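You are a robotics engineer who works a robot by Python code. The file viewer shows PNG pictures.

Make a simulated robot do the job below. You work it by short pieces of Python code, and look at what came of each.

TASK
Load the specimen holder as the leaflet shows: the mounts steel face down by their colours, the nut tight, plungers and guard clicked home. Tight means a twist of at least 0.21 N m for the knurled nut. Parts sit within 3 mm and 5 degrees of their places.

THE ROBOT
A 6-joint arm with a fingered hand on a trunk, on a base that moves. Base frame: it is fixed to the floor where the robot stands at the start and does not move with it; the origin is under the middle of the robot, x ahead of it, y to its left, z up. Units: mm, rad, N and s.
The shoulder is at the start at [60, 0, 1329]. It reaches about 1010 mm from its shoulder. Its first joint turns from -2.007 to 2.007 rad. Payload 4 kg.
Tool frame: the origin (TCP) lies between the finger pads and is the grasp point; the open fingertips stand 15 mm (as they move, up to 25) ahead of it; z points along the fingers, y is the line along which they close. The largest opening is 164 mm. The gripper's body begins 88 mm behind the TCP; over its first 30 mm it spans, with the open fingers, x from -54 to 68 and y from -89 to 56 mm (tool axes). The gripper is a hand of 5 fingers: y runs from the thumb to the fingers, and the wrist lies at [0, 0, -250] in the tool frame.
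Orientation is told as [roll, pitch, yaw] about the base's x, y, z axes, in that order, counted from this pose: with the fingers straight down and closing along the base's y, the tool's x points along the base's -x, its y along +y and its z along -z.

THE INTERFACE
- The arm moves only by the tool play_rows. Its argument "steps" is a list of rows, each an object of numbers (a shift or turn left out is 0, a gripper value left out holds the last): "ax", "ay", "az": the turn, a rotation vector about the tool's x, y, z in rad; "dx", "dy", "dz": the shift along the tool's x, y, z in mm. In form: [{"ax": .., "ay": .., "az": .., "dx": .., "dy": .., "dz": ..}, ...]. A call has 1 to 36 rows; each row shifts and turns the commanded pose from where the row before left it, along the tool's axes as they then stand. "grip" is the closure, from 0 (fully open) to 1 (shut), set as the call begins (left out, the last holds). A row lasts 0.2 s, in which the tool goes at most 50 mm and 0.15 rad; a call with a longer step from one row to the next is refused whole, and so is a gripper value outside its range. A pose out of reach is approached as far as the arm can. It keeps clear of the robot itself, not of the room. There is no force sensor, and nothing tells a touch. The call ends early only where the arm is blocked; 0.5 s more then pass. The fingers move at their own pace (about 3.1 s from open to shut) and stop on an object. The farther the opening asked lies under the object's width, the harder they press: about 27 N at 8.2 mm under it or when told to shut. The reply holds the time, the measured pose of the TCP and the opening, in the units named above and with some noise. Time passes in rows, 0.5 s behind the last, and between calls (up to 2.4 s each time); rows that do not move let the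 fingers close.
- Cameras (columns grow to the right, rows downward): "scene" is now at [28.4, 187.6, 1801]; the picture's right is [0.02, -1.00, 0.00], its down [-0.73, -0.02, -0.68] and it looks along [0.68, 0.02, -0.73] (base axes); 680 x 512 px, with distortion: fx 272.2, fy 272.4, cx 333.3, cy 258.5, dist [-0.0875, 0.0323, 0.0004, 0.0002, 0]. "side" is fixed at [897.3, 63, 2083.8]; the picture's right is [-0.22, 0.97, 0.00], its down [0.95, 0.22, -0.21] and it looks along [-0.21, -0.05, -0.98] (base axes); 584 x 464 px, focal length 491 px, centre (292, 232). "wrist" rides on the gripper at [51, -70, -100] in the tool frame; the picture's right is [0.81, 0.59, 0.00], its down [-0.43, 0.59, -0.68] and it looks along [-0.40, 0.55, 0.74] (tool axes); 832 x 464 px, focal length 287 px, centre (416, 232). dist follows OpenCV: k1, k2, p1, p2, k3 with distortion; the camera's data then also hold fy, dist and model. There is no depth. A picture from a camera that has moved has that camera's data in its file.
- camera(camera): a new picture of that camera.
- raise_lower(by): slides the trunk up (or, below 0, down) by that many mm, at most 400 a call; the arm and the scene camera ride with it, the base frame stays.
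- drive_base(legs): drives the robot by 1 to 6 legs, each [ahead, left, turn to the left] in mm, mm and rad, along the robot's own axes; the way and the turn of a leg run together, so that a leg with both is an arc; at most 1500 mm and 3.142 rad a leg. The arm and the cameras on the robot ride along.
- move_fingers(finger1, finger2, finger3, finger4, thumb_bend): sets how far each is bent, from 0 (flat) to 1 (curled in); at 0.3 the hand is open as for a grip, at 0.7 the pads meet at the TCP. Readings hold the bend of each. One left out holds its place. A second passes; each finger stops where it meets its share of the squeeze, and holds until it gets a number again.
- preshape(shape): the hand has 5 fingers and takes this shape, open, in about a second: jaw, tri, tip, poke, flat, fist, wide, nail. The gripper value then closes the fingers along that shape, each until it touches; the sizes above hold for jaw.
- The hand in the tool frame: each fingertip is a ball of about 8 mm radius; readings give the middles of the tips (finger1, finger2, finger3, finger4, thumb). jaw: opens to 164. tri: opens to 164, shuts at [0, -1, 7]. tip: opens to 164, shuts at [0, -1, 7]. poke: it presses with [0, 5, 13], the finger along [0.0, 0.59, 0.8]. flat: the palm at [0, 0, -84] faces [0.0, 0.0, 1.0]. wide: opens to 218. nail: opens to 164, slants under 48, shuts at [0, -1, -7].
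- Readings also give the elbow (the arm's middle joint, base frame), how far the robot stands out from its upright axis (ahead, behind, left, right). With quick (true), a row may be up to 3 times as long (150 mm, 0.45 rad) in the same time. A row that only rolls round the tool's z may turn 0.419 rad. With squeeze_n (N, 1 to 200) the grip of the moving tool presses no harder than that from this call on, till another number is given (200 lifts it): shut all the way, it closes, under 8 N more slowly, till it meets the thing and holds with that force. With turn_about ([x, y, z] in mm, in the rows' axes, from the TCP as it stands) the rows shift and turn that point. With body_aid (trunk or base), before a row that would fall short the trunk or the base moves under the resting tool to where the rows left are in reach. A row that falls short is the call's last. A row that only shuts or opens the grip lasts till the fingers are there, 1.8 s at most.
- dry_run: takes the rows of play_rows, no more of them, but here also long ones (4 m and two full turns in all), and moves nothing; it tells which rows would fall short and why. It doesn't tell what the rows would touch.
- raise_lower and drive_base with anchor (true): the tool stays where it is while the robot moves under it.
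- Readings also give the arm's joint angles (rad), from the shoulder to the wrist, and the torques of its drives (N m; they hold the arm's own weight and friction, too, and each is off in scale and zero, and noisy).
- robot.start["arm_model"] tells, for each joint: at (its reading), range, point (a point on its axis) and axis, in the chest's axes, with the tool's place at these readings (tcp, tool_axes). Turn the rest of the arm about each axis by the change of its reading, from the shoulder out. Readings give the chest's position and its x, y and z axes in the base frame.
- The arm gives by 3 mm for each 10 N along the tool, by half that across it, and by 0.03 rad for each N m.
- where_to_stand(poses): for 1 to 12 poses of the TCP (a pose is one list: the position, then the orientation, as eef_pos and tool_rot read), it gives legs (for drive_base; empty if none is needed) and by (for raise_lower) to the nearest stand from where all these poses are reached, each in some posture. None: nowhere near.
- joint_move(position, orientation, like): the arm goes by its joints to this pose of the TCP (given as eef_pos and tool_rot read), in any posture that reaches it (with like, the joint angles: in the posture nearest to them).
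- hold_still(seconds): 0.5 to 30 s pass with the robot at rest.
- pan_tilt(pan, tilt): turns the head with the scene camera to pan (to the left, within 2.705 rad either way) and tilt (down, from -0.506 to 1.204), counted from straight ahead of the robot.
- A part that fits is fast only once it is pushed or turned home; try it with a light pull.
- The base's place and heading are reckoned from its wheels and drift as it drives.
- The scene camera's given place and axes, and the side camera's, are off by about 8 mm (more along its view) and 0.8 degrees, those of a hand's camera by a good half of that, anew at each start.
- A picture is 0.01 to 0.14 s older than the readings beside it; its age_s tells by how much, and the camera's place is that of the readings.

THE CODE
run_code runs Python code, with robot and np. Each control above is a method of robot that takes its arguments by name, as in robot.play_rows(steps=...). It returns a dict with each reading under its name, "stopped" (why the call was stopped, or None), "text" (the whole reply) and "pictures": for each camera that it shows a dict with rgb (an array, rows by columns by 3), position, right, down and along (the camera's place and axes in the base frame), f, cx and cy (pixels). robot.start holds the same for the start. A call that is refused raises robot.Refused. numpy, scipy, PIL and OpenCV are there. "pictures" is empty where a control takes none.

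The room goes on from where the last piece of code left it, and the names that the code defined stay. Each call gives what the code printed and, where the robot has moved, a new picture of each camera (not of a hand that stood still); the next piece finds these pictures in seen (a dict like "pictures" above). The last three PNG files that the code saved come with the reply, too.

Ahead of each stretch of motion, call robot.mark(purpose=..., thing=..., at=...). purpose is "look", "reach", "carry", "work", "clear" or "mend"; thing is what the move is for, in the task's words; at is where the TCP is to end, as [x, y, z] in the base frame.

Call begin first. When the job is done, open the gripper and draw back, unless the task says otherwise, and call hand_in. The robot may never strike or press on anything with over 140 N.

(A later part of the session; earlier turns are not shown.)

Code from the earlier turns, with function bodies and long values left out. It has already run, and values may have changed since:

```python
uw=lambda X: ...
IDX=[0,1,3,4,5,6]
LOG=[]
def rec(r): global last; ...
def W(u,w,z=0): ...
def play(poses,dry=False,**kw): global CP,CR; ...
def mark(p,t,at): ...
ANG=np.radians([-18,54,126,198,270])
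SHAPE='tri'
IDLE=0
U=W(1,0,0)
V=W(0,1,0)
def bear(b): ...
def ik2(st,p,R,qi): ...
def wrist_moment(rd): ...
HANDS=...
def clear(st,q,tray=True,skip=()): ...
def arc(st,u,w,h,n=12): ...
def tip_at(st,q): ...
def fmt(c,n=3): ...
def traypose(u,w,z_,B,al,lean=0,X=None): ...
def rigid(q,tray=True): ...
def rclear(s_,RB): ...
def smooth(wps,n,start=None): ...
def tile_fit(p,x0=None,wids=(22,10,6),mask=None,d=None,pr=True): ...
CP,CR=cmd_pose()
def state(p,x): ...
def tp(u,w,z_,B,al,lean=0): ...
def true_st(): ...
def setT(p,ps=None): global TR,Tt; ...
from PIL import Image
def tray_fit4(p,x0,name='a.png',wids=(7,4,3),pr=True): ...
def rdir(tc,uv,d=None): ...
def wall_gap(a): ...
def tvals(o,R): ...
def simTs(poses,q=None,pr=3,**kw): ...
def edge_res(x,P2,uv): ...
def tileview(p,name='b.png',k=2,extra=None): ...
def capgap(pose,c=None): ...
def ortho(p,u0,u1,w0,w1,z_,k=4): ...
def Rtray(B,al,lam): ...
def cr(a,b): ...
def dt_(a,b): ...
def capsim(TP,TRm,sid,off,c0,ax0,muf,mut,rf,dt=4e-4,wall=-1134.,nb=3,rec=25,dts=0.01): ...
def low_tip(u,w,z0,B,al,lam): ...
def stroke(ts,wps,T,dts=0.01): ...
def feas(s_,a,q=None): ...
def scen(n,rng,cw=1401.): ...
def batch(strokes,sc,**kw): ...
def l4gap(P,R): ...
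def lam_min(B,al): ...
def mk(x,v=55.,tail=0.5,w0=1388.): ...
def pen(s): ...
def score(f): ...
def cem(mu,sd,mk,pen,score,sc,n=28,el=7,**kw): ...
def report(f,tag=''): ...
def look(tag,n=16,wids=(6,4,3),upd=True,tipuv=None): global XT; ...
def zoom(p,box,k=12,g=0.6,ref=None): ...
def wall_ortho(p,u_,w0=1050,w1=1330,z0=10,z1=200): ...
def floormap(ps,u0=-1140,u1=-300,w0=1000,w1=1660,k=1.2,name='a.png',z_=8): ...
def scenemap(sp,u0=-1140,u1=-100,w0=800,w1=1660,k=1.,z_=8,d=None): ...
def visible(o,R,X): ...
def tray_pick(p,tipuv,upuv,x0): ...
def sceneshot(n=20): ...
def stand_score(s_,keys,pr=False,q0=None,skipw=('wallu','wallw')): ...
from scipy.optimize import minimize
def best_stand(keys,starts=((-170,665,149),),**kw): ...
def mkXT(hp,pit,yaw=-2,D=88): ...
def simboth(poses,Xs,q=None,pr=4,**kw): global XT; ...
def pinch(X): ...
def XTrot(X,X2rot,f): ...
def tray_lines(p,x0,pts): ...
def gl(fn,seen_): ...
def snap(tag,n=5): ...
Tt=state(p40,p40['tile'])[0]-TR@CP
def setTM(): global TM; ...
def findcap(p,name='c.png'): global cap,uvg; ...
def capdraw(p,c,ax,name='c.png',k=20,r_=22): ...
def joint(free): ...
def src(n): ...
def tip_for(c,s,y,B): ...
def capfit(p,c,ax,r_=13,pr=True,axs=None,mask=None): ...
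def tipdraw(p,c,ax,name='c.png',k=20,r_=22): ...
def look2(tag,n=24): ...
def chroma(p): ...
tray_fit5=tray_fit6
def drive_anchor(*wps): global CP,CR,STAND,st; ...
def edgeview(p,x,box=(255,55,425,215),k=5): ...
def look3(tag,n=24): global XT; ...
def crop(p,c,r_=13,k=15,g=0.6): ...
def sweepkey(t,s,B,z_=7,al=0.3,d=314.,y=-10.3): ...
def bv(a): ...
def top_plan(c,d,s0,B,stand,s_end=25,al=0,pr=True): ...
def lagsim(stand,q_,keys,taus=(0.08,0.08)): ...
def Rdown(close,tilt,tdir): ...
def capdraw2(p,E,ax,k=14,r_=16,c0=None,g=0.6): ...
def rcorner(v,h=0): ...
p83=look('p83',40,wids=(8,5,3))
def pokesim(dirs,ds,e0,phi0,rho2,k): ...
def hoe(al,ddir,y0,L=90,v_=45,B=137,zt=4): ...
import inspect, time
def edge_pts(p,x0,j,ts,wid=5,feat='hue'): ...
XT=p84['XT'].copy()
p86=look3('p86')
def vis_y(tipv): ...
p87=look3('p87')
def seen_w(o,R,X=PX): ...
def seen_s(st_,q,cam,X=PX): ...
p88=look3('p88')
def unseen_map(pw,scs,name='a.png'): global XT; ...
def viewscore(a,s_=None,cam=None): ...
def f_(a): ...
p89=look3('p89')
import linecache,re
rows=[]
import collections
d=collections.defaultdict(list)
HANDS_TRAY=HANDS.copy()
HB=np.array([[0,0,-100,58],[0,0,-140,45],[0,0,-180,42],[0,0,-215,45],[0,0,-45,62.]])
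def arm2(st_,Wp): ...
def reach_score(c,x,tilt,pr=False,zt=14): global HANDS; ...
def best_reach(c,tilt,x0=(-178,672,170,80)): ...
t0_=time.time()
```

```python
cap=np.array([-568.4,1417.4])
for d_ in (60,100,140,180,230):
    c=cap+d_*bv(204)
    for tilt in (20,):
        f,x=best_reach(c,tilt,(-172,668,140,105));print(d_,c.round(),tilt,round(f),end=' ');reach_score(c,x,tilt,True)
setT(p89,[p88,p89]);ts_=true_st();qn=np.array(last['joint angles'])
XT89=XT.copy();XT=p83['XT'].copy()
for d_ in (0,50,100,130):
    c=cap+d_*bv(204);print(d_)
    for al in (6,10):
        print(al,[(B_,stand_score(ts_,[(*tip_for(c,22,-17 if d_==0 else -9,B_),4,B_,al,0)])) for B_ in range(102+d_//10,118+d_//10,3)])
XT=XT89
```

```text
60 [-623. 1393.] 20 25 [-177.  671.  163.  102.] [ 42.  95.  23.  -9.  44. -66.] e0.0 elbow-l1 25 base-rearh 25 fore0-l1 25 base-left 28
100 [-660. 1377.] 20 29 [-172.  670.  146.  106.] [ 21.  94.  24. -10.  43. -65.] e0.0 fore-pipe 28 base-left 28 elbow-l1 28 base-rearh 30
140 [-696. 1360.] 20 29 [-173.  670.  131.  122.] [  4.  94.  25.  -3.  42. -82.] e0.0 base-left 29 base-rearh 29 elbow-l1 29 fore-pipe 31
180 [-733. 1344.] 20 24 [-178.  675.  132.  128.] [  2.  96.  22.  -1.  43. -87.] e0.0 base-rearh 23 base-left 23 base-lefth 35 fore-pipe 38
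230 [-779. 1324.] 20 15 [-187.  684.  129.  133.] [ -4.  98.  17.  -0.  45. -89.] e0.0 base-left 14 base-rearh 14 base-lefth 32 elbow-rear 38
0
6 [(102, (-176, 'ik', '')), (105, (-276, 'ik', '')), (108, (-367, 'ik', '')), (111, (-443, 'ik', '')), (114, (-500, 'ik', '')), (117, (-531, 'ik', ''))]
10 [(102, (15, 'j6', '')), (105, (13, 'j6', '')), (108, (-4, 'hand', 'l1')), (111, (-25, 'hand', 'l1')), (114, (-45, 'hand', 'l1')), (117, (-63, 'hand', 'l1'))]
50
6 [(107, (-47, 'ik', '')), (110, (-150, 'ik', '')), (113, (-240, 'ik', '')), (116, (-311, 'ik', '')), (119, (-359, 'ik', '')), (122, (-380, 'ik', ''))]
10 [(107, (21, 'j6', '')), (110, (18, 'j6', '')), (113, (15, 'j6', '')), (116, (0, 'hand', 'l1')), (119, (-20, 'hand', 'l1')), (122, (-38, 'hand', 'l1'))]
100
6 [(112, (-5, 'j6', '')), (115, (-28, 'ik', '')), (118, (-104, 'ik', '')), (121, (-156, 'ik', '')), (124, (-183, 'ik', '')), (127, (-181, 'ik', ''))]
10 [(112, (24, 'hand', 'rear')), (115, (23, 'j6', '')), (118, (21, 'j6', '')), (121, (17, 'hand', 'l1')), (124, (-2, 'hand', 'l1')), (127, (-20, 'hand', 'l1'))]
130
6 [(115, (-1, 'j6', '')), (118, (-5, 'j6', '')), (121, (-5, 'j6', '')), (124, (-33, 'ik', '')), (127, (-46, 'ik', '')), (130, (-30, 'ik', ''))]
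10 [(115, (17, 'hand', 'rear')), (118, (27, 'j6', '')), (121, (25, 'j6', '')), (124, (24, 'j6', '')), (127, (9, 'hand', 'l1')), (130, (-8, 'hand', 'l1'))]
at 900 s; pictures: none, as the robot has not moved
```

```python
c0_=np.array([-795.5,1333.9])
def laststroke(y0):
    t0=tip_for(c0_,38,y0,137.1);t1=t0+92*bv(317.2)
    return stroke([0,0.4,2.2,2.6],[(*t0,5,137.1,28.1,0),(*(t0+0.14*(t1-t0)),5,137.1,28.1,0),(*(t0+0.92*(t1-t0)),5,137.1,28.1,0),(*t1,5,137.1,28.1,0)],3.4)
mus=[(a,b) for a in (.15,.25,.4,.6,.9) for b in (.08,.15,.25,.4,.6,.9)];n=len(mus)
sc=(np.zeros((n,3)),np.tile(c0_,(n,1)),np.full(n,110.),np.array([m[0] for m in mus]),np.array([m[1] for m in mus]),np.full(n,0.15))
t0_=time.time();o=batch([laststroke(y) for y in (3,6,9)],sc);print(time.time()-t0_)
for j,m in enumerate(mus):
    print(m,' | '.join('%4.0f %4.0f ax%4.0f/%3.0f vmax%4.0f'%((o[-1,i,j,:2]-c0_)@bv(317),(o[-1,i,j,:2]-c0_)@bv(47),o[-1,i,j,3],o[-1,i,j,4],o[:,i,j,5].max()) for i in range(3)))
print((cap-c0_)@bv(317),(cap-c0_)@bv(47))
```

```text
7.907055854797363
(0.15, 0.08)   28   22 ax 107/ -0 vmax  53 |   23   18 ax 108/ -0 vmax  46 |   18   15 ax 109/ -0 vmax  40
(0.15, 0.15)   72   20 ax  85/  0 vmax  53 |   69   17 ax  85/ -0 vmax  53 |   69   14 ax  88/  0 vmax  49
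(0.15, 0.25)   62  -13 ax  16/  0 vmax  44 |   67  -16 ax  15/  0 vmax  44 |   81   -7 ax  47/  0 vmax  57
(0.15, 0.4)   59  -13 ax  -3/  0 vmax  44 |   61  -16 ax  -6/ -0 vmax  44 |   77  -14 ax  -4/  0 vmax  55
(0.15, 0.6)   59  -13 ax -16/ -0 vmax  44 |   61  -16 ax -22/  0 vmax  44 |   78  -13 ax -14/  0 vmax  53
(0.15, 0.9)   59  -13 ax -28/ -0 vmax  44 |   61  -15 ax -34/ -0 vmax  44 |   78  -13 ax -15/  0 vmax  53
(0.25, 0.08)   23   36 ax 109/ -0 vmax  75 |   19   29 ax 109/ -0 vmax  70 |   14   20 ax 109/ -0 vmax  54
(0.25, 0.15)   76  -10 ax  76/  0 vmax  45 |   84    6 ax  95/ -0 vmax  45 |   84   -4 ax  95/  0 vmax  46
(0.25, 0.25)   77   -9 ax  73/  0 vmax  45 |   83   -6 ax  86/ -0 vmax  45 |   83   -5 ax  91/ -0 vmax  45
(0.25, 0.4)   77   -9 ax  71/  0 vmax  45 |   83   -6 ax  86/ -0 vmax  45 |   83   -5 ax  91/ -0 vmax  45
(0.25, 0.6)   77   -9 ax  71/  0 vmax  45 |   83   -6 ax  87/ -0 vmax  45 |   83   -5 ax  90/ -0 vmax  45
(0.25, 0.9)   77   -9 ax  71/  0 vmax  45 |   83   -6 ax  87/ -0 vmax  45 |   83   -5 ax  90/ -0 vmax  45
(0.4, 0.08)   19   33 ax 110/ -0 vmax  70 |   18   32 ax 110/ -0 vmax  67 |   17   30 ax 110/ -0 vmax  66
(0.4, 0.15)   84   -1 ax 108/  0 vmax  45 |   84   -1 ax 108/  0 vmax  45 |   81   39 ax 105/  0 vmax  87
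(0.4, 0.25)   84   -1 ax 108/ -0 vmax  45 |   84   -1 ax 108/ -0 vmax  45 |   73   20 ax 105/ -0 vmax  45
(0.4, 0.4)   84   -1 ax 108/ -0 vmax  45 |   84   -1 ax 108/ -0 vmax  45 |   70   13 ax 107/ -0 vmax  45
(0.4, 0.6)   84   -1 ax 108/ -0 vmax  45 |   84   -1 ax 108/ -0 vmax  45 |   71   12 ax 110/ -0 vmax  45
(0.4, 0.9)   84   -1 ax 108/ -0 vmax  45 |   84   -1 ax 108/ -0 vmax  45 |   72   11 ax 117/ -0 vmax  45
(0.6, 0.08)   19   34 ax 110/ -0 vmax  70 |   18   33 ax 110/ -0 vmax  68 |   18   33 ax 110/ -0 vmax  69
(0.6, 0.15)   84    1 ax 128/  0 vmax  46 |   84    1 ax 128/  0 vmax  46 |   74   23 ax 130/  0 vmax  46
(0.6, 0.25)   84    0 ax 128/ -0 vmax  46 |   84    0 ax 128/ -0 vmax  46 |   78   11 ax 137/ -0 vmax  46
(0.6, 0.4)   84    0 ax 128/ -0 vmax  46 |   84    0 ax 128/ -0 vmax  46 |   80   10 ax 142/  0 vmax  46
(0.6, 0.6)   84    0 ax 128/ -0 vmax  46 |   84    0 ax 128/ -0 vmax  46 |   80   10 ax 142/  0 vmax  46
(0.6, 0.9)   84    0 ax 128/ -0 vmax  46 |   84    0 ax 128/ -0 vmax  46 |   80   10 ax 141/  0 vmax  46
(0.9, 0.08)   19   34 ax 110/ -0 vmax  70 |   18   33 ax 110/ -0 vmax  68 |   18   33 ax 110/ -0 vmax  69
(0.9, 0.15)   84    2 ax 134/  0 vmax  46 |   84    2 ax 134/  0 vmax  46 |   59   33 ax 141/  0 vmax  47
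(0.9, 0.25)   84    2 ax 134/ -0 vmax  46 |   84    2 ax 134/ -0 vmax  46 |   67   14 ax 150/  0 vmax  46
(0.9, 0.4)   84    2 ax 133/ -0 vmax  46 |   84    2 ax 133/ -0 vmax  46 |   73   13 ax 177/  0 vmax  46
(0.9, 0.6)   84    1 ax 133/ -0 vmax  46 |   84    1 ax 133/ -0 vmax  46 |   73   13 ax 177/  0 vmax  46
(0.9, 0.9)   84    1 ax 133/ -0 vmax  46 |   84    1 ax 133/ -0 vmax  46 |   73   13 ax 176/  0 vmax  46
109.14356257249507 215.94986165539416
at 900 s; pictures: none, as the robot has not moved
```

```python
XT=XT89.copy();XTa=(p87['XT']+p86['XT'])/2
XT=XTa
for al in (12,14):
    for B_ in (102,103.5,105):
        a=(*tip_for(cap,17,-22,B_),26,B_,al,0);print(al,B_,stand_score(ts_,[a,(*a[:2],4.5,*a[3:])]))
hov=(*tip_for(cap,17,-23,103.3),27,103.3,13,0)
ps=smooth([tp(-520,1440,62,100.5,18.5,-8),tp(*hov)],10);simTs(ps,pr=1)
```

```text
12 102 (28, 'j6', '')
12 103.5 (21, 'hand', 'l1')
12 105 (11, 'hand', 'l1')
14 102 (30, 'hand', 'l1')
14 103.5 (21, 'hand', 'l1')
14 105 (11, 'hand', 'l1')
0 [-480. 1446.   96.] [ 14.  50.  89.  41. -51.  48.]  hand-l1 29 tray-l1 39 tray-pipe 47
1 [-487. 1445.   90.] [ 13.  51.  89.  41. -52.  50.]  hand-l1 30 tray-l1 43 tray-pipe 48
2 [-497. 1443.   82.] [ 13.  52.  89.  40. -55.  54.]  hand-l1 30 tray-l1 49 tray-pipe 50
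3 [-509. 1441.   72.] [ 13.  54.  89.  39. -58.  58.]  hand-l1 30 tray-pipe 54 tray-l1 56
4 [-521. 1440.   61.] [ 12.  57.  89.  38. -61.  63.]  hand-l1 29 tray-pipe 60 tray-l1 62
5 [-532. 1439.   50.] [ 12.  59.  88.  36. -64.  67.]  hand-l1 27 tray-l1 66 tray-pipe 68
6 [-540. 1439.   41.] [ 12.  62.  88.  35. -68.  70.]  hand-l1 25 tray-l1 69 hand-rear 73
7 [-546. 1439.   33.] [ 12.  64.  87.  35. -70.  73.]  hand-l1 22 tray-l1 70 hand-rear 76
8 [-549. 1439.   29.] [ 12.  66.  87.  34. -72.  75.]  hand-l1 21 tray-l1 71 hand-rear 75
9 [-550. 1439.   27.] [ 12.  66.  86.  34. -72.  75.]  hand-l1 20 tray-l1 70 hand-rear 75
worst (20.99233747687022, 'hand', 'l1')
at 900 s; pictures: none, as the robot has not moved
```

```python
hov=(*tip_for(cap,17,-23,101.5),27,101.5,13,0)
ps=smooth([tp(-519,1440,62,99.7,18.5,-8),tp(*hov)],10);simTs(ps,pr=9)
mark('mend','guard cap',ps[-1][0])
r=play(ps)
p90=look3('p90',30);findcap(p90);c_,a_=capfit(p90,cap,115,axs=range(96,135,6));tipdraw(p90,c_,a_);
Image.fromarray(np.ascontiguousarray(zoom(p90,(205,130,345,260),7,0.6))).save('a.png')
```

```text
0 [-480. 1446.   96.] [ 14.  50.  89.  41. -51.  48.]  hand-l1 30 tray-l1 39 tray-pipe 47
9 [-549. 1439.   27.] [ 11.  67.  84.  37. -72.  73.]  hand-l1 32 hand-rear 63 wrist-rear 63
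worst (30.115786765834798, 'hand', 'l1')
t 902.1 cmd [-954.65  803.04  261.16] err [-0.75  1.56  2.14] rot err mrad [-2.59 -6.02  4.22] w 6.5
p90 323 cam in cmd [  53.46  -69.71 -100.01] rot [ 2.77 -8.58 -2.01]
tray in hand [-50.4  -2.8  -7.1] [ -0.67 -17.34  -0.47] n [ 0  6 15  0] res 0.77 tip [-256.8    2.1  277. ] [282.9 177.8]
p90 tiles 34 shift uwz [ 2.8  1.8 -0.2] rot mrad [-1.   1.3 -3.3] res 0.25
tip [-551.3 1440.4   31.5  102.4   12.2   -0.5] moment 3.7 [ 11.  66.   0.  85.  37. -72.  73.]
blue 19.1 (np.int64(252), np.int64(178))
cap [-577.3 1414.8] [250.7 178. ] l,y,s [-25.8 -31.1  14.3]
96:9.7 102:7.6 108:6.2 114:5.5 120:5.7 126:6.4 132:7.5
best (np.float64(5.46), 114, array([-577.5, 1414. ]))
at 902 s; pictures: scene, wrist, side, c.png, a.png
```

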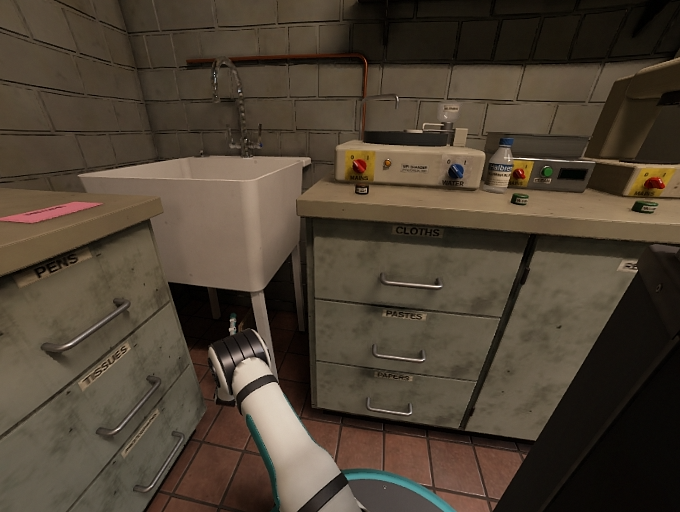

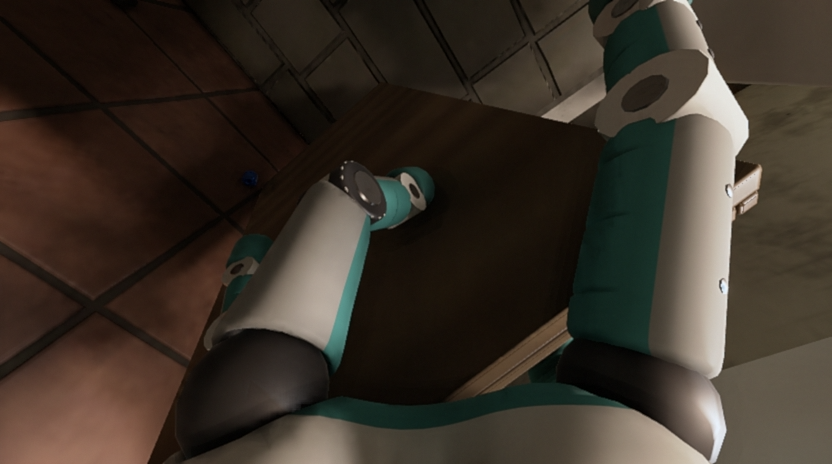

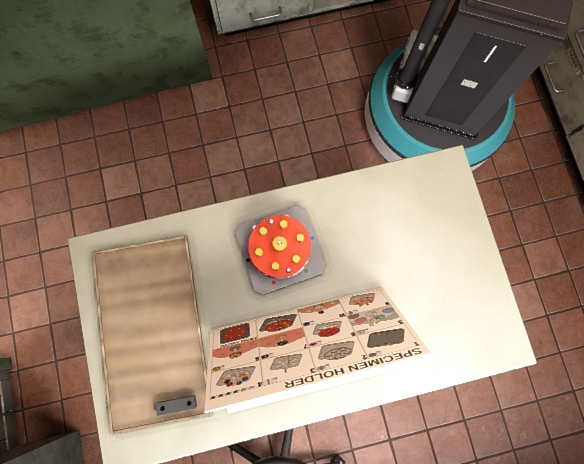

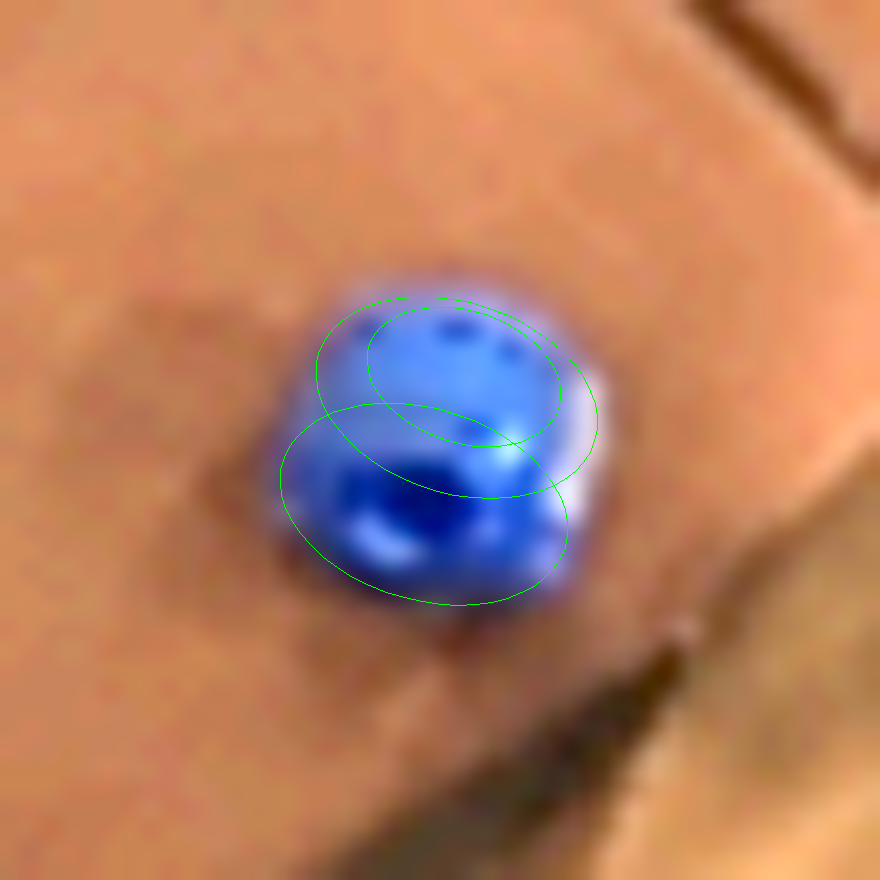

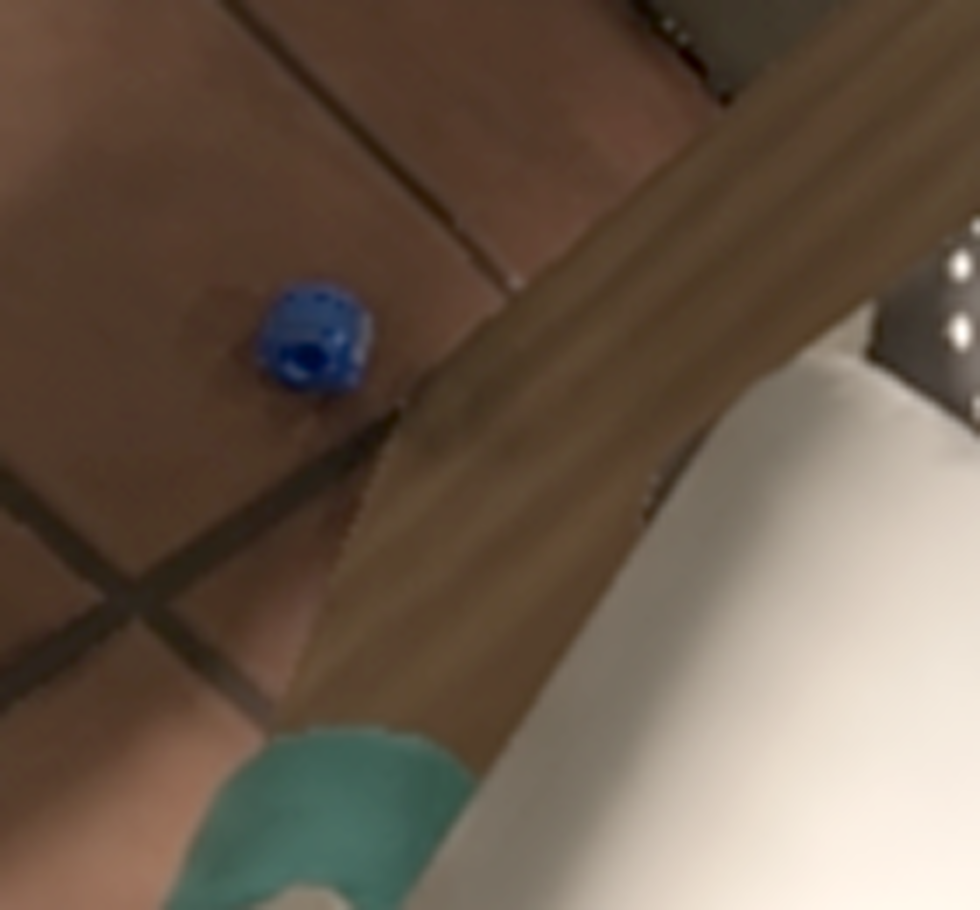

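```python
x0=XT89.copy();x0[3]+=np.radians(1);x0[5]+=np.radians(2)
x_=tray_fit5(p90,x0,wids=(14,8,5,3));XT=x_;p90['XT']=x_;p90['tv']=v=tvals(*state(p90,p90['tile']));print(v.round(1));print(last['fingertips'],last['bend'])
print('cap l,y,s',(Rtray(*v[3:]).T@(np.r_[c_,9]-v[:3])).round(1))
```

```text
tray in hand [-51.5  -4.3  -8.7] [ -0.22 -21.53   2.61] n [ 1 39 29 37] res 0.15 tip [-277.5  -11.   259.6] [262.8 185.1]
[-560.6 1422.4    9.4  103.4   16.4    2.7]
[[89.5, -29.0, 5.2], [5.0, 9.8, 6.1], [-7.8, 10.8, 5.3], [-89.0, -29.5, 5.9], [-0.4, -7.7, 5.9]] [0.27, 0.69, 0.68, 0.27, 0.69]
cap l,y,s [ -2.4 -18.3   4. ]
at 902 s; pictures: a.png
```

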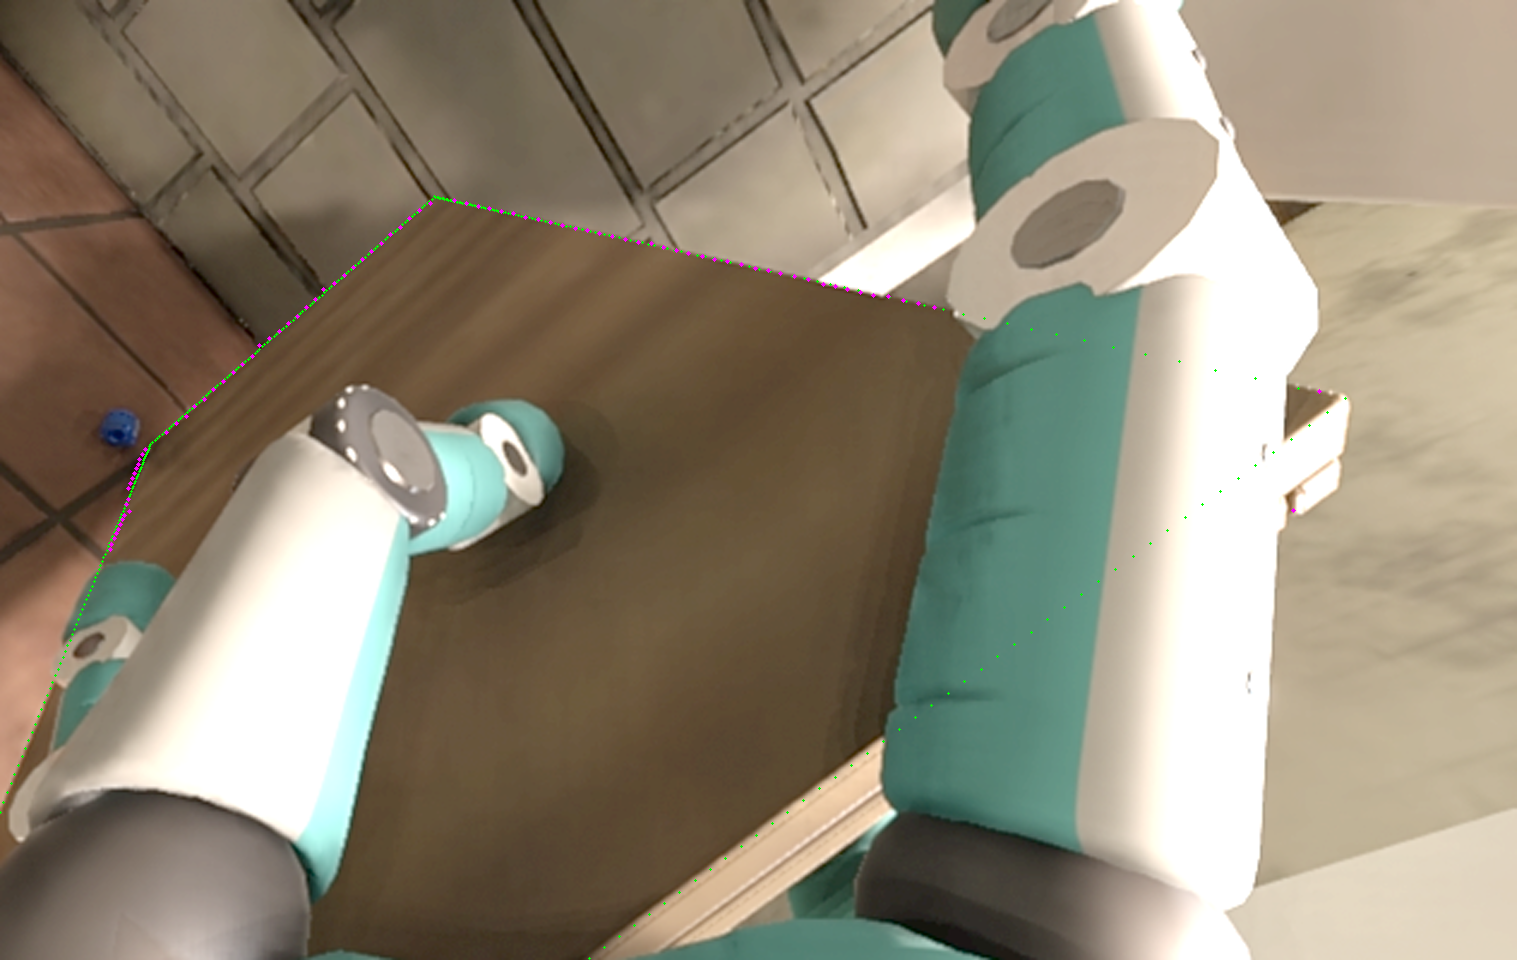

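```python
setT(p90,[p88,p89,p90]);ts_=true_st();qn=np.array(last['joint angles']);cap=c_.copy();print(tvals(TR@CP+Tt,TR@CR).round(1))
k1=(*tip_for(cap,13,-14,103.2),6.5,103.2,15.3,1.5)
cE=cap+62*bv(203);k2=(*tip_for(cE,15,-9.5,110.5),7,110.5,14.5,0.5)
def even(k0,k1,n): return [tuple(np.array(k0)+(np.array(k1)-k0)*s) for s in np.linspace(0,1,n+1)[1:]]
v=tvals(TR@CP+Tt,TR@CR)
keys=[tuple(v+(np.array(k1)-v)*s) for s in (0.2,0.6,1.0)]+[tuple(np.array(k1)+(np.array(k2)-k1)*s) for s in np.cumsum([2.5,3,3.5]+[4.3]*13+[3])/67.9]
ps=[tp(*k) for k in keys];simTs(ps,pr=2)
mus=[(.25,.08),(.4,.1),(.6,.1),(.4,.2),(.6,.3),(.9,.5)];n=len(mus)
sc=(np.zeros((n,3)),np.tile(cap,(n,1)),np.full(n,114.),np.array([m[0] for m in mus]),np.array([m[1] for m in mus]),np.full(n,0.02))
o=batch([stroke(np.arange(len(keys)+1)*0.2,[tuple(v)]+keys,len(keys)*0.2+3)],sc)
for m,x in zip(mus,o[-1,0]): print(m,x.round(0))
```

```text
[-560.6 1422.4    9.4  103.1   16.3    2.8]
0 [-562. 1424.    9.] [ 11.  67.  84.  37. -72.  73.]  hand-l1 33 hand-rear 63 wrist-rear 63
2 [-567. 1430.    6.] [ 10.  69.  82.  37. -72.  72.]  hand-l1 38 hand-rear 58 wrist-rear 58
4 [-572. 1428.    7.] [ 10.  69.  82.  36. -72.  72.]  hand-l1 40 hand-rear 57 wrist-rear 58
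6 [-579. 1425.    7.] [ 10.  69.  82.  35. -72.  72.]  hand-l1 42 hand-rear 57 wrist-rear 58
8 [-588. 1423.    7.] [ 10.  69.  82.  34. -72.  73.]  hand-l1 45 hand-rear 56 wrist-rear 59
10 [-596. 1420.    7.] [ 10.  69.  82.  33. -72.  73.]  hand-l1 47 hand-rear 55 wrist-rear 59
12 [-604. 1417.    7.] [ 10.  69.  82.  32. -72.  73.]  hand-l1 50 hand-rear 52 wrist-rear 59
14 [-612. 1414.    7.] [ 10.  70.  82.  31. -72.  74.]  hand-rear 50 hand-l1 53 wrist-rear 59
16 [-620. 1411.    7.] [ 10.  70.  82.  30. -72.  74.]  hand-rear 47 hand-l1 55 wrist-rear 59
18 [-628. 1408.    7.] [ 10.  70.  82.  29. -72.  74.]  hand-rear 45 hand-l1 58 wrist-rear 59
19 [-631. 1407.    7.] [ 10.  70.  82.  29. -72.  74.]  hand-rear 44 hand-l1 59 wrist-rear 59
worst (33.24851027645731, 'hand', 'l1')
(0.25, 0.08) [-645. 1385.    9.  113.   -0.    0.]
(0.4, 0.1) [-645. 1385.    9.  113.   -0.    0.]
(0.6, 0.1) [-645. 1385.    9.  113.   -0.    0.]
(0.4, 0.2) [-645. 1385.    9.  113.    0.    0.]
(0.6, 0.3) [-645. 1385.    9.  113.    0.    0.]
(0.9, 0.5) [-645. 1386.    9.  113.   -0.    0.]
at 902 s; pictures: none, as the robot has not moved
```

```python
mark('mend','guard cap',ps[-1][0])
r=play(ps)
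p91=snap('p91',30);x_=tray_fit7(p91,XT,wids=(10,6,4,3),name='a.png');XT=x_;p91['XT']=x_;x=tile_fit(p91);p91['tv']=v=tvals(*state(p91,x));print(v.round(1),wrist_moment(p91['read'])[1])
findcap(p91);c_,a_=capfit(p91,cap,115,axs=range(96,135,6));tipdraw(p91,c_,a_);
```

```text
t 906.7 cmd [-983.9   773.65  250.17] err [-1.1  -0.15 -0.97] rot err mrad [-2.87 -0.85  1.57] w 6.5
p91 324 cam in cmd [  50.4   -71.   -100.05] rot [-1.34 -5.75  0.38]
tray in hand [-51.6  -4.3  -8.7] [ -0.46 -21.59   2.33] n [ 0 39 28  0] res 0.19 tip [-277.9   -8.9  259.3] [263.8 186.3]
p91 tiles 38 shift uwz [ 0.7  2.6 -1.3] rot mrad [-1.   1.3 -4.4] res 0.2
[-630.8 1409.1    3.3  110.2   14.5    0.2] 3.78
blue 19.0 (np.int64(244), np.int64(180))
cap [-648.6 1389.1] [249.2 176.7] l,y,s [  2.3 -23.6  13.8]
96:7.1 102:5.3 108:4.5 114:4.6 120:5.6 126:7.3 132:8.9
best (np.float64(4.46), 108, array([-647.9, 1389.7]))
at 907 s; pictures: scene, wrist, side, a.png, c.png
```

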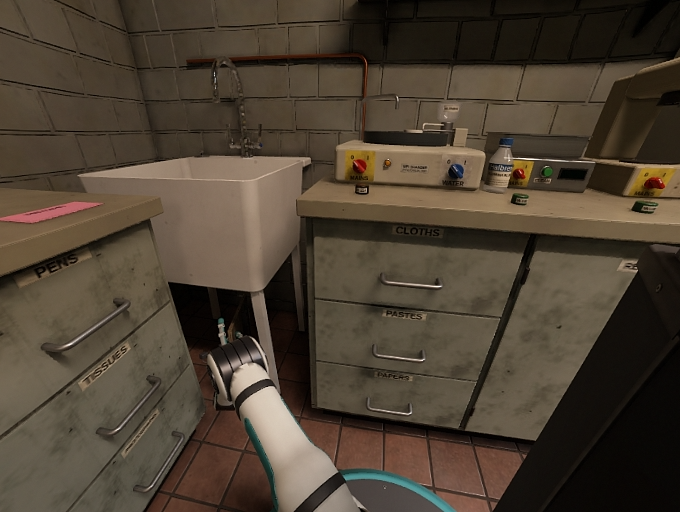

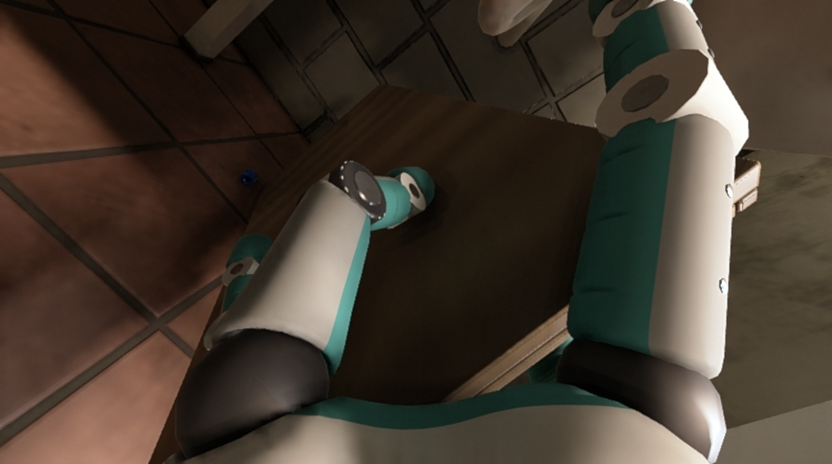

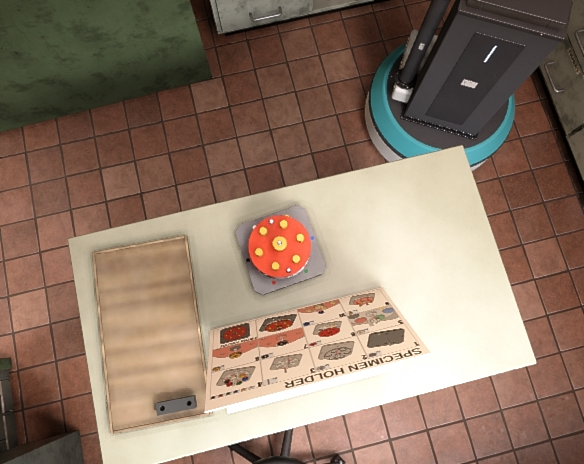

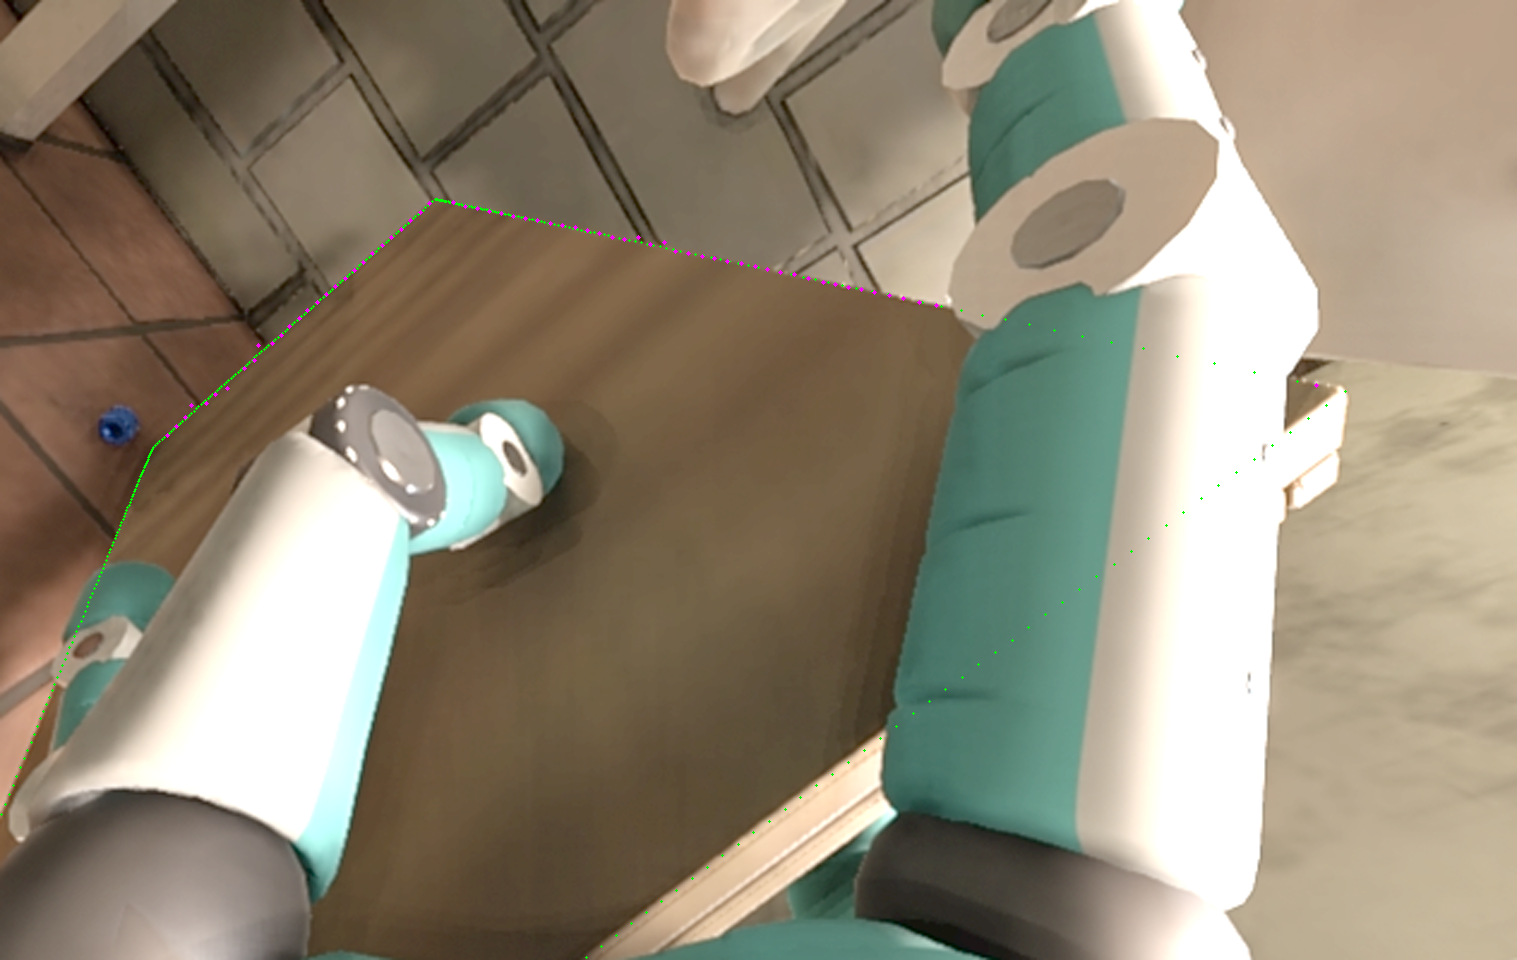

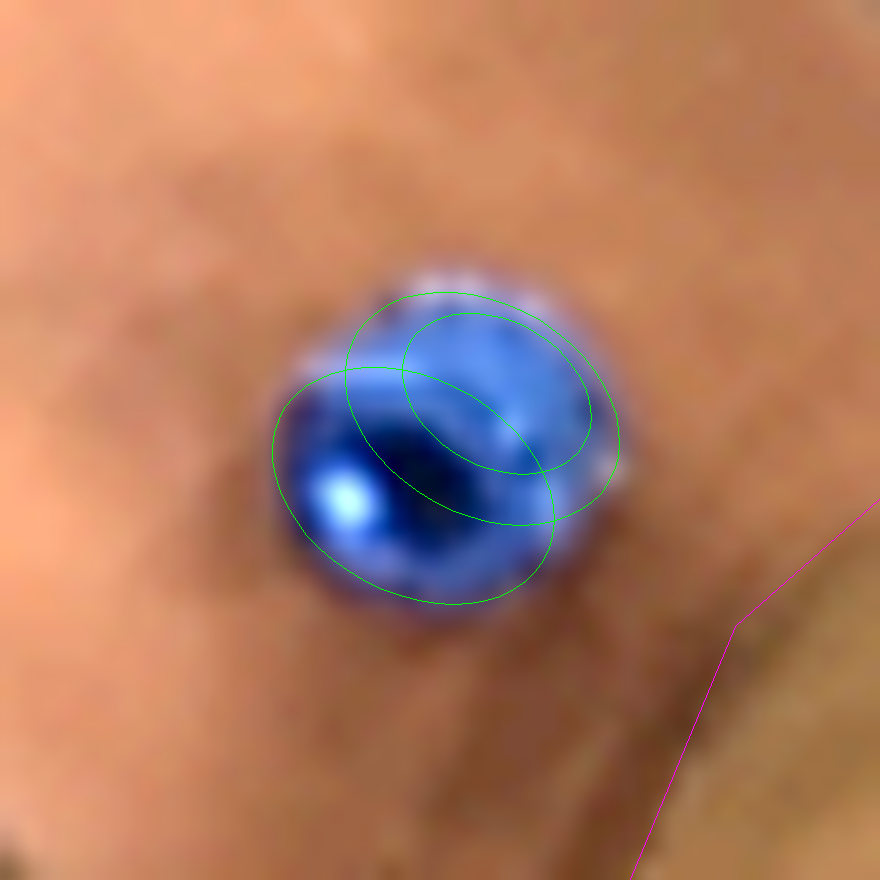

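```python
ks=sorted([k for k in linecache.cache if k.startswith('code')],key=lambda k:int(k[4:]))
def stand_of(r_):
    c=uw(np.array(r_['chest position']));a=np.array(r_['chest axes'])[0];return np.round([c[0],c[1],np.degrees(np.arctan2(a@V,a@U))%360,c[2]])
i0=[i for i,r_ in enumerate(LOG) if abs(stand_of(r_)[3]-917)<8 and abs(stand_of(r_)[2]-41)<4]
print(i0)
for r_ in LOG[i0[0]-2:i0[-1]+14]: print(r_['time_s'],stand_of(r_),np.degrees(r_['joint angles']).round(0)[IDX],uw(np.array(r_['eef_pos'])).round(0),r_['grip_width'])
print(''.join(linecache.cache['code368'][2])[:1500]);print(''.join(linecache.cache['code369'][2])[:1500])
p92=look2('p92',20);findcap(p92,'c.png');print(pinch(XT))
```

```text
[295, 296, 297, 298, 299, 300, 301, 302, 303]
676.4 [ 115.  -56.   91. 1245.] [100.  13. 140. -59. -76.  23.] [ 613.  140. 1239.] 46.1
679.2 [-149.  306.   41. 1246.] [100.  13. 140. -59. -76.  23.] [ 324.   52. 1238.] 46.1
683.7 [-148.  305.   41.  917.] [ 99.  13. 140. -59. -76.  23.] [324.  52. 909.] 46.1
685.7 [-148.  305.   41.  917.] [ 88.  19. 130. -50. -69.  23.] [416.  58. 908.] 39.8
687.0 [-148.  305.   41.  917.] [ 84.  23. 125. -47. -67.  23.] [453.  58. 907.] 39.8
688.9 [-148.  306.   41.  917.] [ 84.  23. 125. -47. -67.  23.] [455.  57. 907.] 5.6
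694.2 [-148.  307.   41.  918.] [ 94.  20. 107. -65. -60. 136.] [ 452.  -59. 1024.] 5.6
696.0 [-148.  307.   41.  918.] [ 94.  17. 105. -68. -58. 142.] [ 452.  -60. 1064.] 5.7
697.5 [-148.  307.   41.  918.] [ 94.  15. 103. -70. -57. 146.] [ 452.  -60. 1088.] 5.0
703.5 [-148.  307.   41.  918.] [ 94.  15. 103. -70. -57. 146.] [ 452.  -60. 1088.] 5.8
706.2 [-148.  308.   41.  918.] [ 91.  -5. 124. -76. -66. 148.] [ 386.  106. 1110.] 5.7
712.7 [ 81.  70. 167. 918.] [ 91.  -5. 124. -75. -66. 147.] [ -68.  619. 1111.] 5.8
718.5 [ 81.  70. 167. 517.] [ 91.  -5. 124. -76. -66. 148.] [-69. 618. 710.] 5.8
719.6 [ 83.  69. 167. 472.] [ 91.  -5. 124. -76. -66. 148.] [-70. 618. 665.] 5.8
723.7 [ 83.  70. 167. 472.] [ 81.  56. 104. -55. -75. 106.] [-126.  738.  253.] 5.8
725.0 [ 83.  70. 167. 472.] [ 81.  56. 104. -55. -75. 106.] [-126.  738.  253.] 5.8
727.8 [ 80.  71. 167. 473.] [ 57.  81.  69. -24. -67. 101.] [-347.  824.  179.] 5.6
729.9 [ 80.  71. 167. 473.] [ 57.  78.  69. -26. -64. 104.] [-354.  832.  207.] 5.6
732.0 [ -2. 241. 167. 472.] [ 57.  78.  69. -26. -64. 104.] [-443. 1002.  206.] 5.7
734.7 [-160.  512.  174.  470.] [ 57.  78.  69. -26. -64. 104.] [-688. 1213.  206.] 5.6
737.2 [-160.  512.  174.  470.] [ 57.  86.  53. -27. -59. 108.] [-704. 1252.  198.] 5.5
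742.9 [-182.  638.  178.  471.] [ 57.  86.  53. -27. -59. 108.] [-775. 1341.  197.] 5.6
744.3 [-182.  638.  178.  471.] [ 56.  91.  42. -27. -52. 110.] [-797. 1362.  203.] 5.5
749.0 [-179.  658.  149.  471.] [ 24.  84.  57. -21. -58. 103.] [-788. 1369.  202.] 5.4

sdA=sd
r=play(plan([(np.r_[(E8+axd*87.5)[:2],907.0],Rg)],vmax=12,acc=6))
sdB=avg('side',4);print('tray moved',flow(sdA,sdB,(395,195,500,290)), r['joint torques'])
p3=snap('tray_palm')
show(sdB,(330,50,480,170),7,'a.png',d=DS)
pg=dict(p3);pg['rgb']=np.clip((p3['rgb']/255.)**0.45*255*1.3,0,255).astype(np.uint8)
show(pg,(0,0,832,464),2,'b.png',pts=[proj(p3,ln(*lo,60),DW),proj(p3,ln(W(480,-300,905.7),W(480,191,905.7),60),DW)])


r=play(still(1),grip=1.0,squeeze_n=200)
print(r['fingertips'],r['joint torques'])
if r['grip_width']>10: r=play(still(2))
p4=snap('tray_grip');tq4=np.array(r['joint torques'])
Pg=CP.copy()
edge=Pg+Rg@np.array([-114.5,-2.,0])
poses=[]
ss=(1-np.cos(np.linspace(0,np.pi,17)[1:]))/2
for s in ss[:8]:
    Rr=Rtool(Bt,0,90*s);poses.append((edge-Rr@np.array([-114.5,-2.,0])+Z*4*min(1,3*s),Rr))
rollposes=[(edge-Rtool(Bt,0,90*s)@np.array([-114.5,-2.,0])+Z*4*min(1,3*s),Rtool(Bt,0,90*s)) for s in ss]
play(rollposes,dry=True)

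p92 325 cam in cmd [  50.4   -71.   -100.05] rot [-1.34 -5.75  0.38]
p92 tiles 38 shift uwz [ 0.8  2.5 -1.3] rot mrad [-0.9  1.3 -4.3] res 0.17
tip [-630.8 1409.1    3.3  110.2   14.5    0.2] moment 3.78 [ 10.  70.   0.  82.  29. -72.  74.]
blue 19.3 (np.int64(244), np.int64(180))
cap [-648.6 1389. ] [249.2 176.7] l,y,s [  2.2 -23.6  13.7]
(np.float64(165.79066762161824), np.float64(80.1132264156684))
at 907 s; pictures: c.png
```

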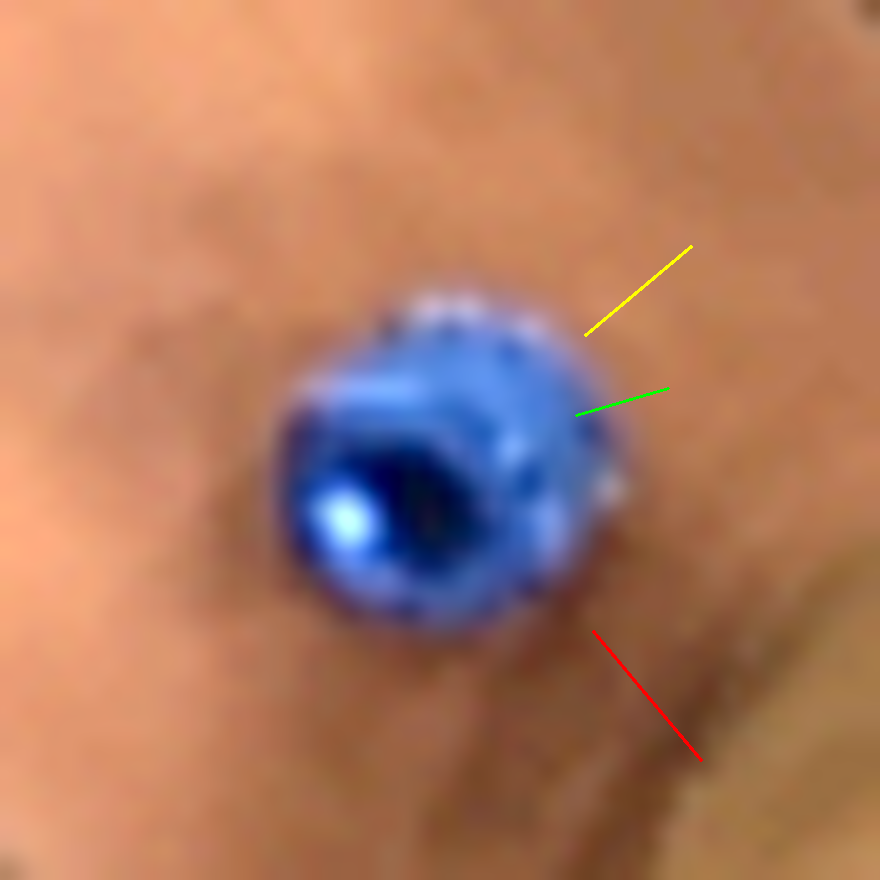

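```python
CAP=np.array([-648.,1389.5]);setT(p91,[p89,p90,p91]);ts_=true_st();qn=np.array(last['joint angles']);print(np.round(ts_,1))
def pathclear(s0,wps,RB,n=7):
    w=(1e9,);s_=s0
    for a in wps:
        for s1 in arc(s_,*a,n): w=min(w,rclear(s1,RB))
        s_=s1
    return w
def exit_score(x,pr=False):
    a=(x[0],x[1],x[2],x[3],x[4],0);q,e=ik2(ts_,*traypose(*a),qn);RB=rigid(q);wps=[tuple(x[5:8]),tuple(x[8:11]),tuple(x[11:14])]
    w=min(rclear(ts_,RB),pathclear(ts_,wps,RB),(60-30*e,'ik',''),((79-abs(np.degrees(q[5])))*10,'j6',''))
    tipz=tip_at((*wps[-1],472),q);w=min(w,((930-tipz[1])+60,'tipout',''))
    if pr: print(np.round(x),np.degrees(q[IDX]).round(0),w,tipz.round())
    return w[0]
x=np.array([-597,1190,70,130,25, 140,380,146, 130,220,135, 90,70,124.]);fb=exit_score(x,True);rng=np.random.default_rng(0);t0_=time.time()
sg=np.array([12,15,10,2,2, 15,20,2,15,25,2,15,25,2.])
while time.time()-t0_<50:
    y=x+rng.normal(size=14)*sg*(rng.random(14)<0.4)*rng.choice([0.3,1]);y[4]=np.clip(y[4],14,30);y[2]=max(y[2],55)
    f=exit_score(y)
    if f>=fb: x,fb=y,f
exit_score(x,True);XE=x.copy()
```

```text
[ 42.4 498.7 149.  471.8]
[-597. 1190.   70.  130.   25.  140.  380.  146.  130.  220.  135.   90.   70.  124.] [ 16.  33. 128.   2. -67.  87.] (np.float64(-16.860253850092647), np.str_('tray'), 'l1') [-197.  967.   70.]
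[-614. 1157.   69.  134.   24.   58.  488.  150.  132.    6.  133.   65.  113.  136.] [ 16.  33. 131.  -2. -71.  88.] (np.float64(59.99999999999886), 'ik', '') [-424.  903.   69.]
at 907 s; pictures: none, as the robot has not moved
```

```python
XTl=XT.copy();XTl[4]=np.radians(-23)
BT=-3.1;RE=np.array([553.5,62])-212*bv(BT);TIPT=RE+417*bv(BT)+114.5*bv(BT-90);print(RE,TIPT)
def lay_keys(): return [(*TIPT,960,BT,2,0),(*TIPT,906,BT,0,0)]+[(*TIPT,906,BT,0,-l) for l in (30,60,90)]
def lay_score(s_,pr=False):
    q=np.radians([94,20,0,107,-65,-60,136]);w=(1e9,)
    ks_=[traypose(*a,X=XTl) for a in lay_keys()];ks_.append((ks_[-1][0]-bear(BT)*110,ks_[-1][1]))
    for o,R in ks_:
        q,e=ik2(s_,o,R,q);c=[(d,k,m) for d,k,m in clear(s_,q,tray=False) if not(k=='hand' and m=='table')];d_=np.degrees(q)
        c0=min(c[0],(100-30*e,'ik',''),((80-abs(d_[5]))*6,'j6',''),((abs(d_[5])-15)*6,'j6s',''),((170-abs(d_[6]))*4,'j7',''),((110-abs(d_[0]))*5,'j1',''),((145-d_[3])*5,'j4',''))
        if pr: print(uw(o).round(),d_[IDX].round(),fmt(c))
        w=min(w,c0)
    return w
best=[]
for s0 in ((-148,307,41,917),(-120,240,41,860)):
    r=minimize(lambda s:-lay_score((s[0],s[1],s[2]/3,s[3]))[0],[s0[0],s0[1],s0[2]*3,s0[3]],method='Nelder-Mead',options=dict(maxfev=110,initial_simplex=np.array([s0[0],s0[1],s0[2]*3,s0[3]])+np.r_[np.zeros((1,4)),np.diag([30,-50,-40,-60])]))
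    s_=(r.x[0],r.x[1],r.x[2]/3,r.x[3]);print(np.round(s_),lay_score(s_,True))
```

```text
[341.81  73.46] [752.01 -63.42]
[ 414.  -47. 1135.] [ 92.   4.  92. -57. -51. 150.] base-rear 52 base-rearh2 54 hand-assembly 186
[ 408.  -47. 1069.] [ 93.   5. 101. -49. -59. 139.] base-rear 52 base-rearh2 54 hand-assembly 172
[ 412.   35. 1048.] [ 89.   2. 106. -57. -64. 113.] base-rear 52 base-rearh2 54 base-rearh 219
[415.  95. 989.] [ 87.   0. 111. -67. -65.  86.] base-rear 52 base-rearh2 54 base-rearh 219
[417. 118. 908.] [ 85.   1. 115. -76. -62.  59.] base-rear 52 base-rearh2 54 base-rearh 219
[307. 124. 908.] [ 96. -13. 129. -82. -72.  61.] base-rear 52 base-rearh2 54 base-rearh 219
[-187.  258.   46.  701.] (np.float64(49.95943269576037), 'j6', '')
[ 414.  -47. 1135.] [ 95.   3.  88. -60. -48. 156.] base-rearh2 56 base-rear 60 hand-assembly 186
[ 408.  -47. 1069.] [ 95.   3.  99. -51. -55. 144.] base-rearh2 56 base-rear 60 hand-assembly 172
[ 412.   35. 1048.] [ 92.  -1. 103. -59. -61. 118.] base-rearh2 56 base-rear 60 hand-assembly 223
[415.  95. 989.] [ 89.  -3. 109. -69. -63.  92.] base-rearh2 56 base-rear 60 base-rearh 231
[417. 118. 908.] [ 88.  -3. 113. -79. -60.  65.] base-rearh2 56 base-rear 60 base-rearh 231
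[307. 124. 908.] [ 99. -17. 126. -84. -71.  67.] base-rearh2 56 base-rear 60 base-rearh 231
[-180.  247.   49.  661.] (np.float64(56.18310719858101), 'j6', '')
at 907 s; pictures: none, as the robot has not moved
```

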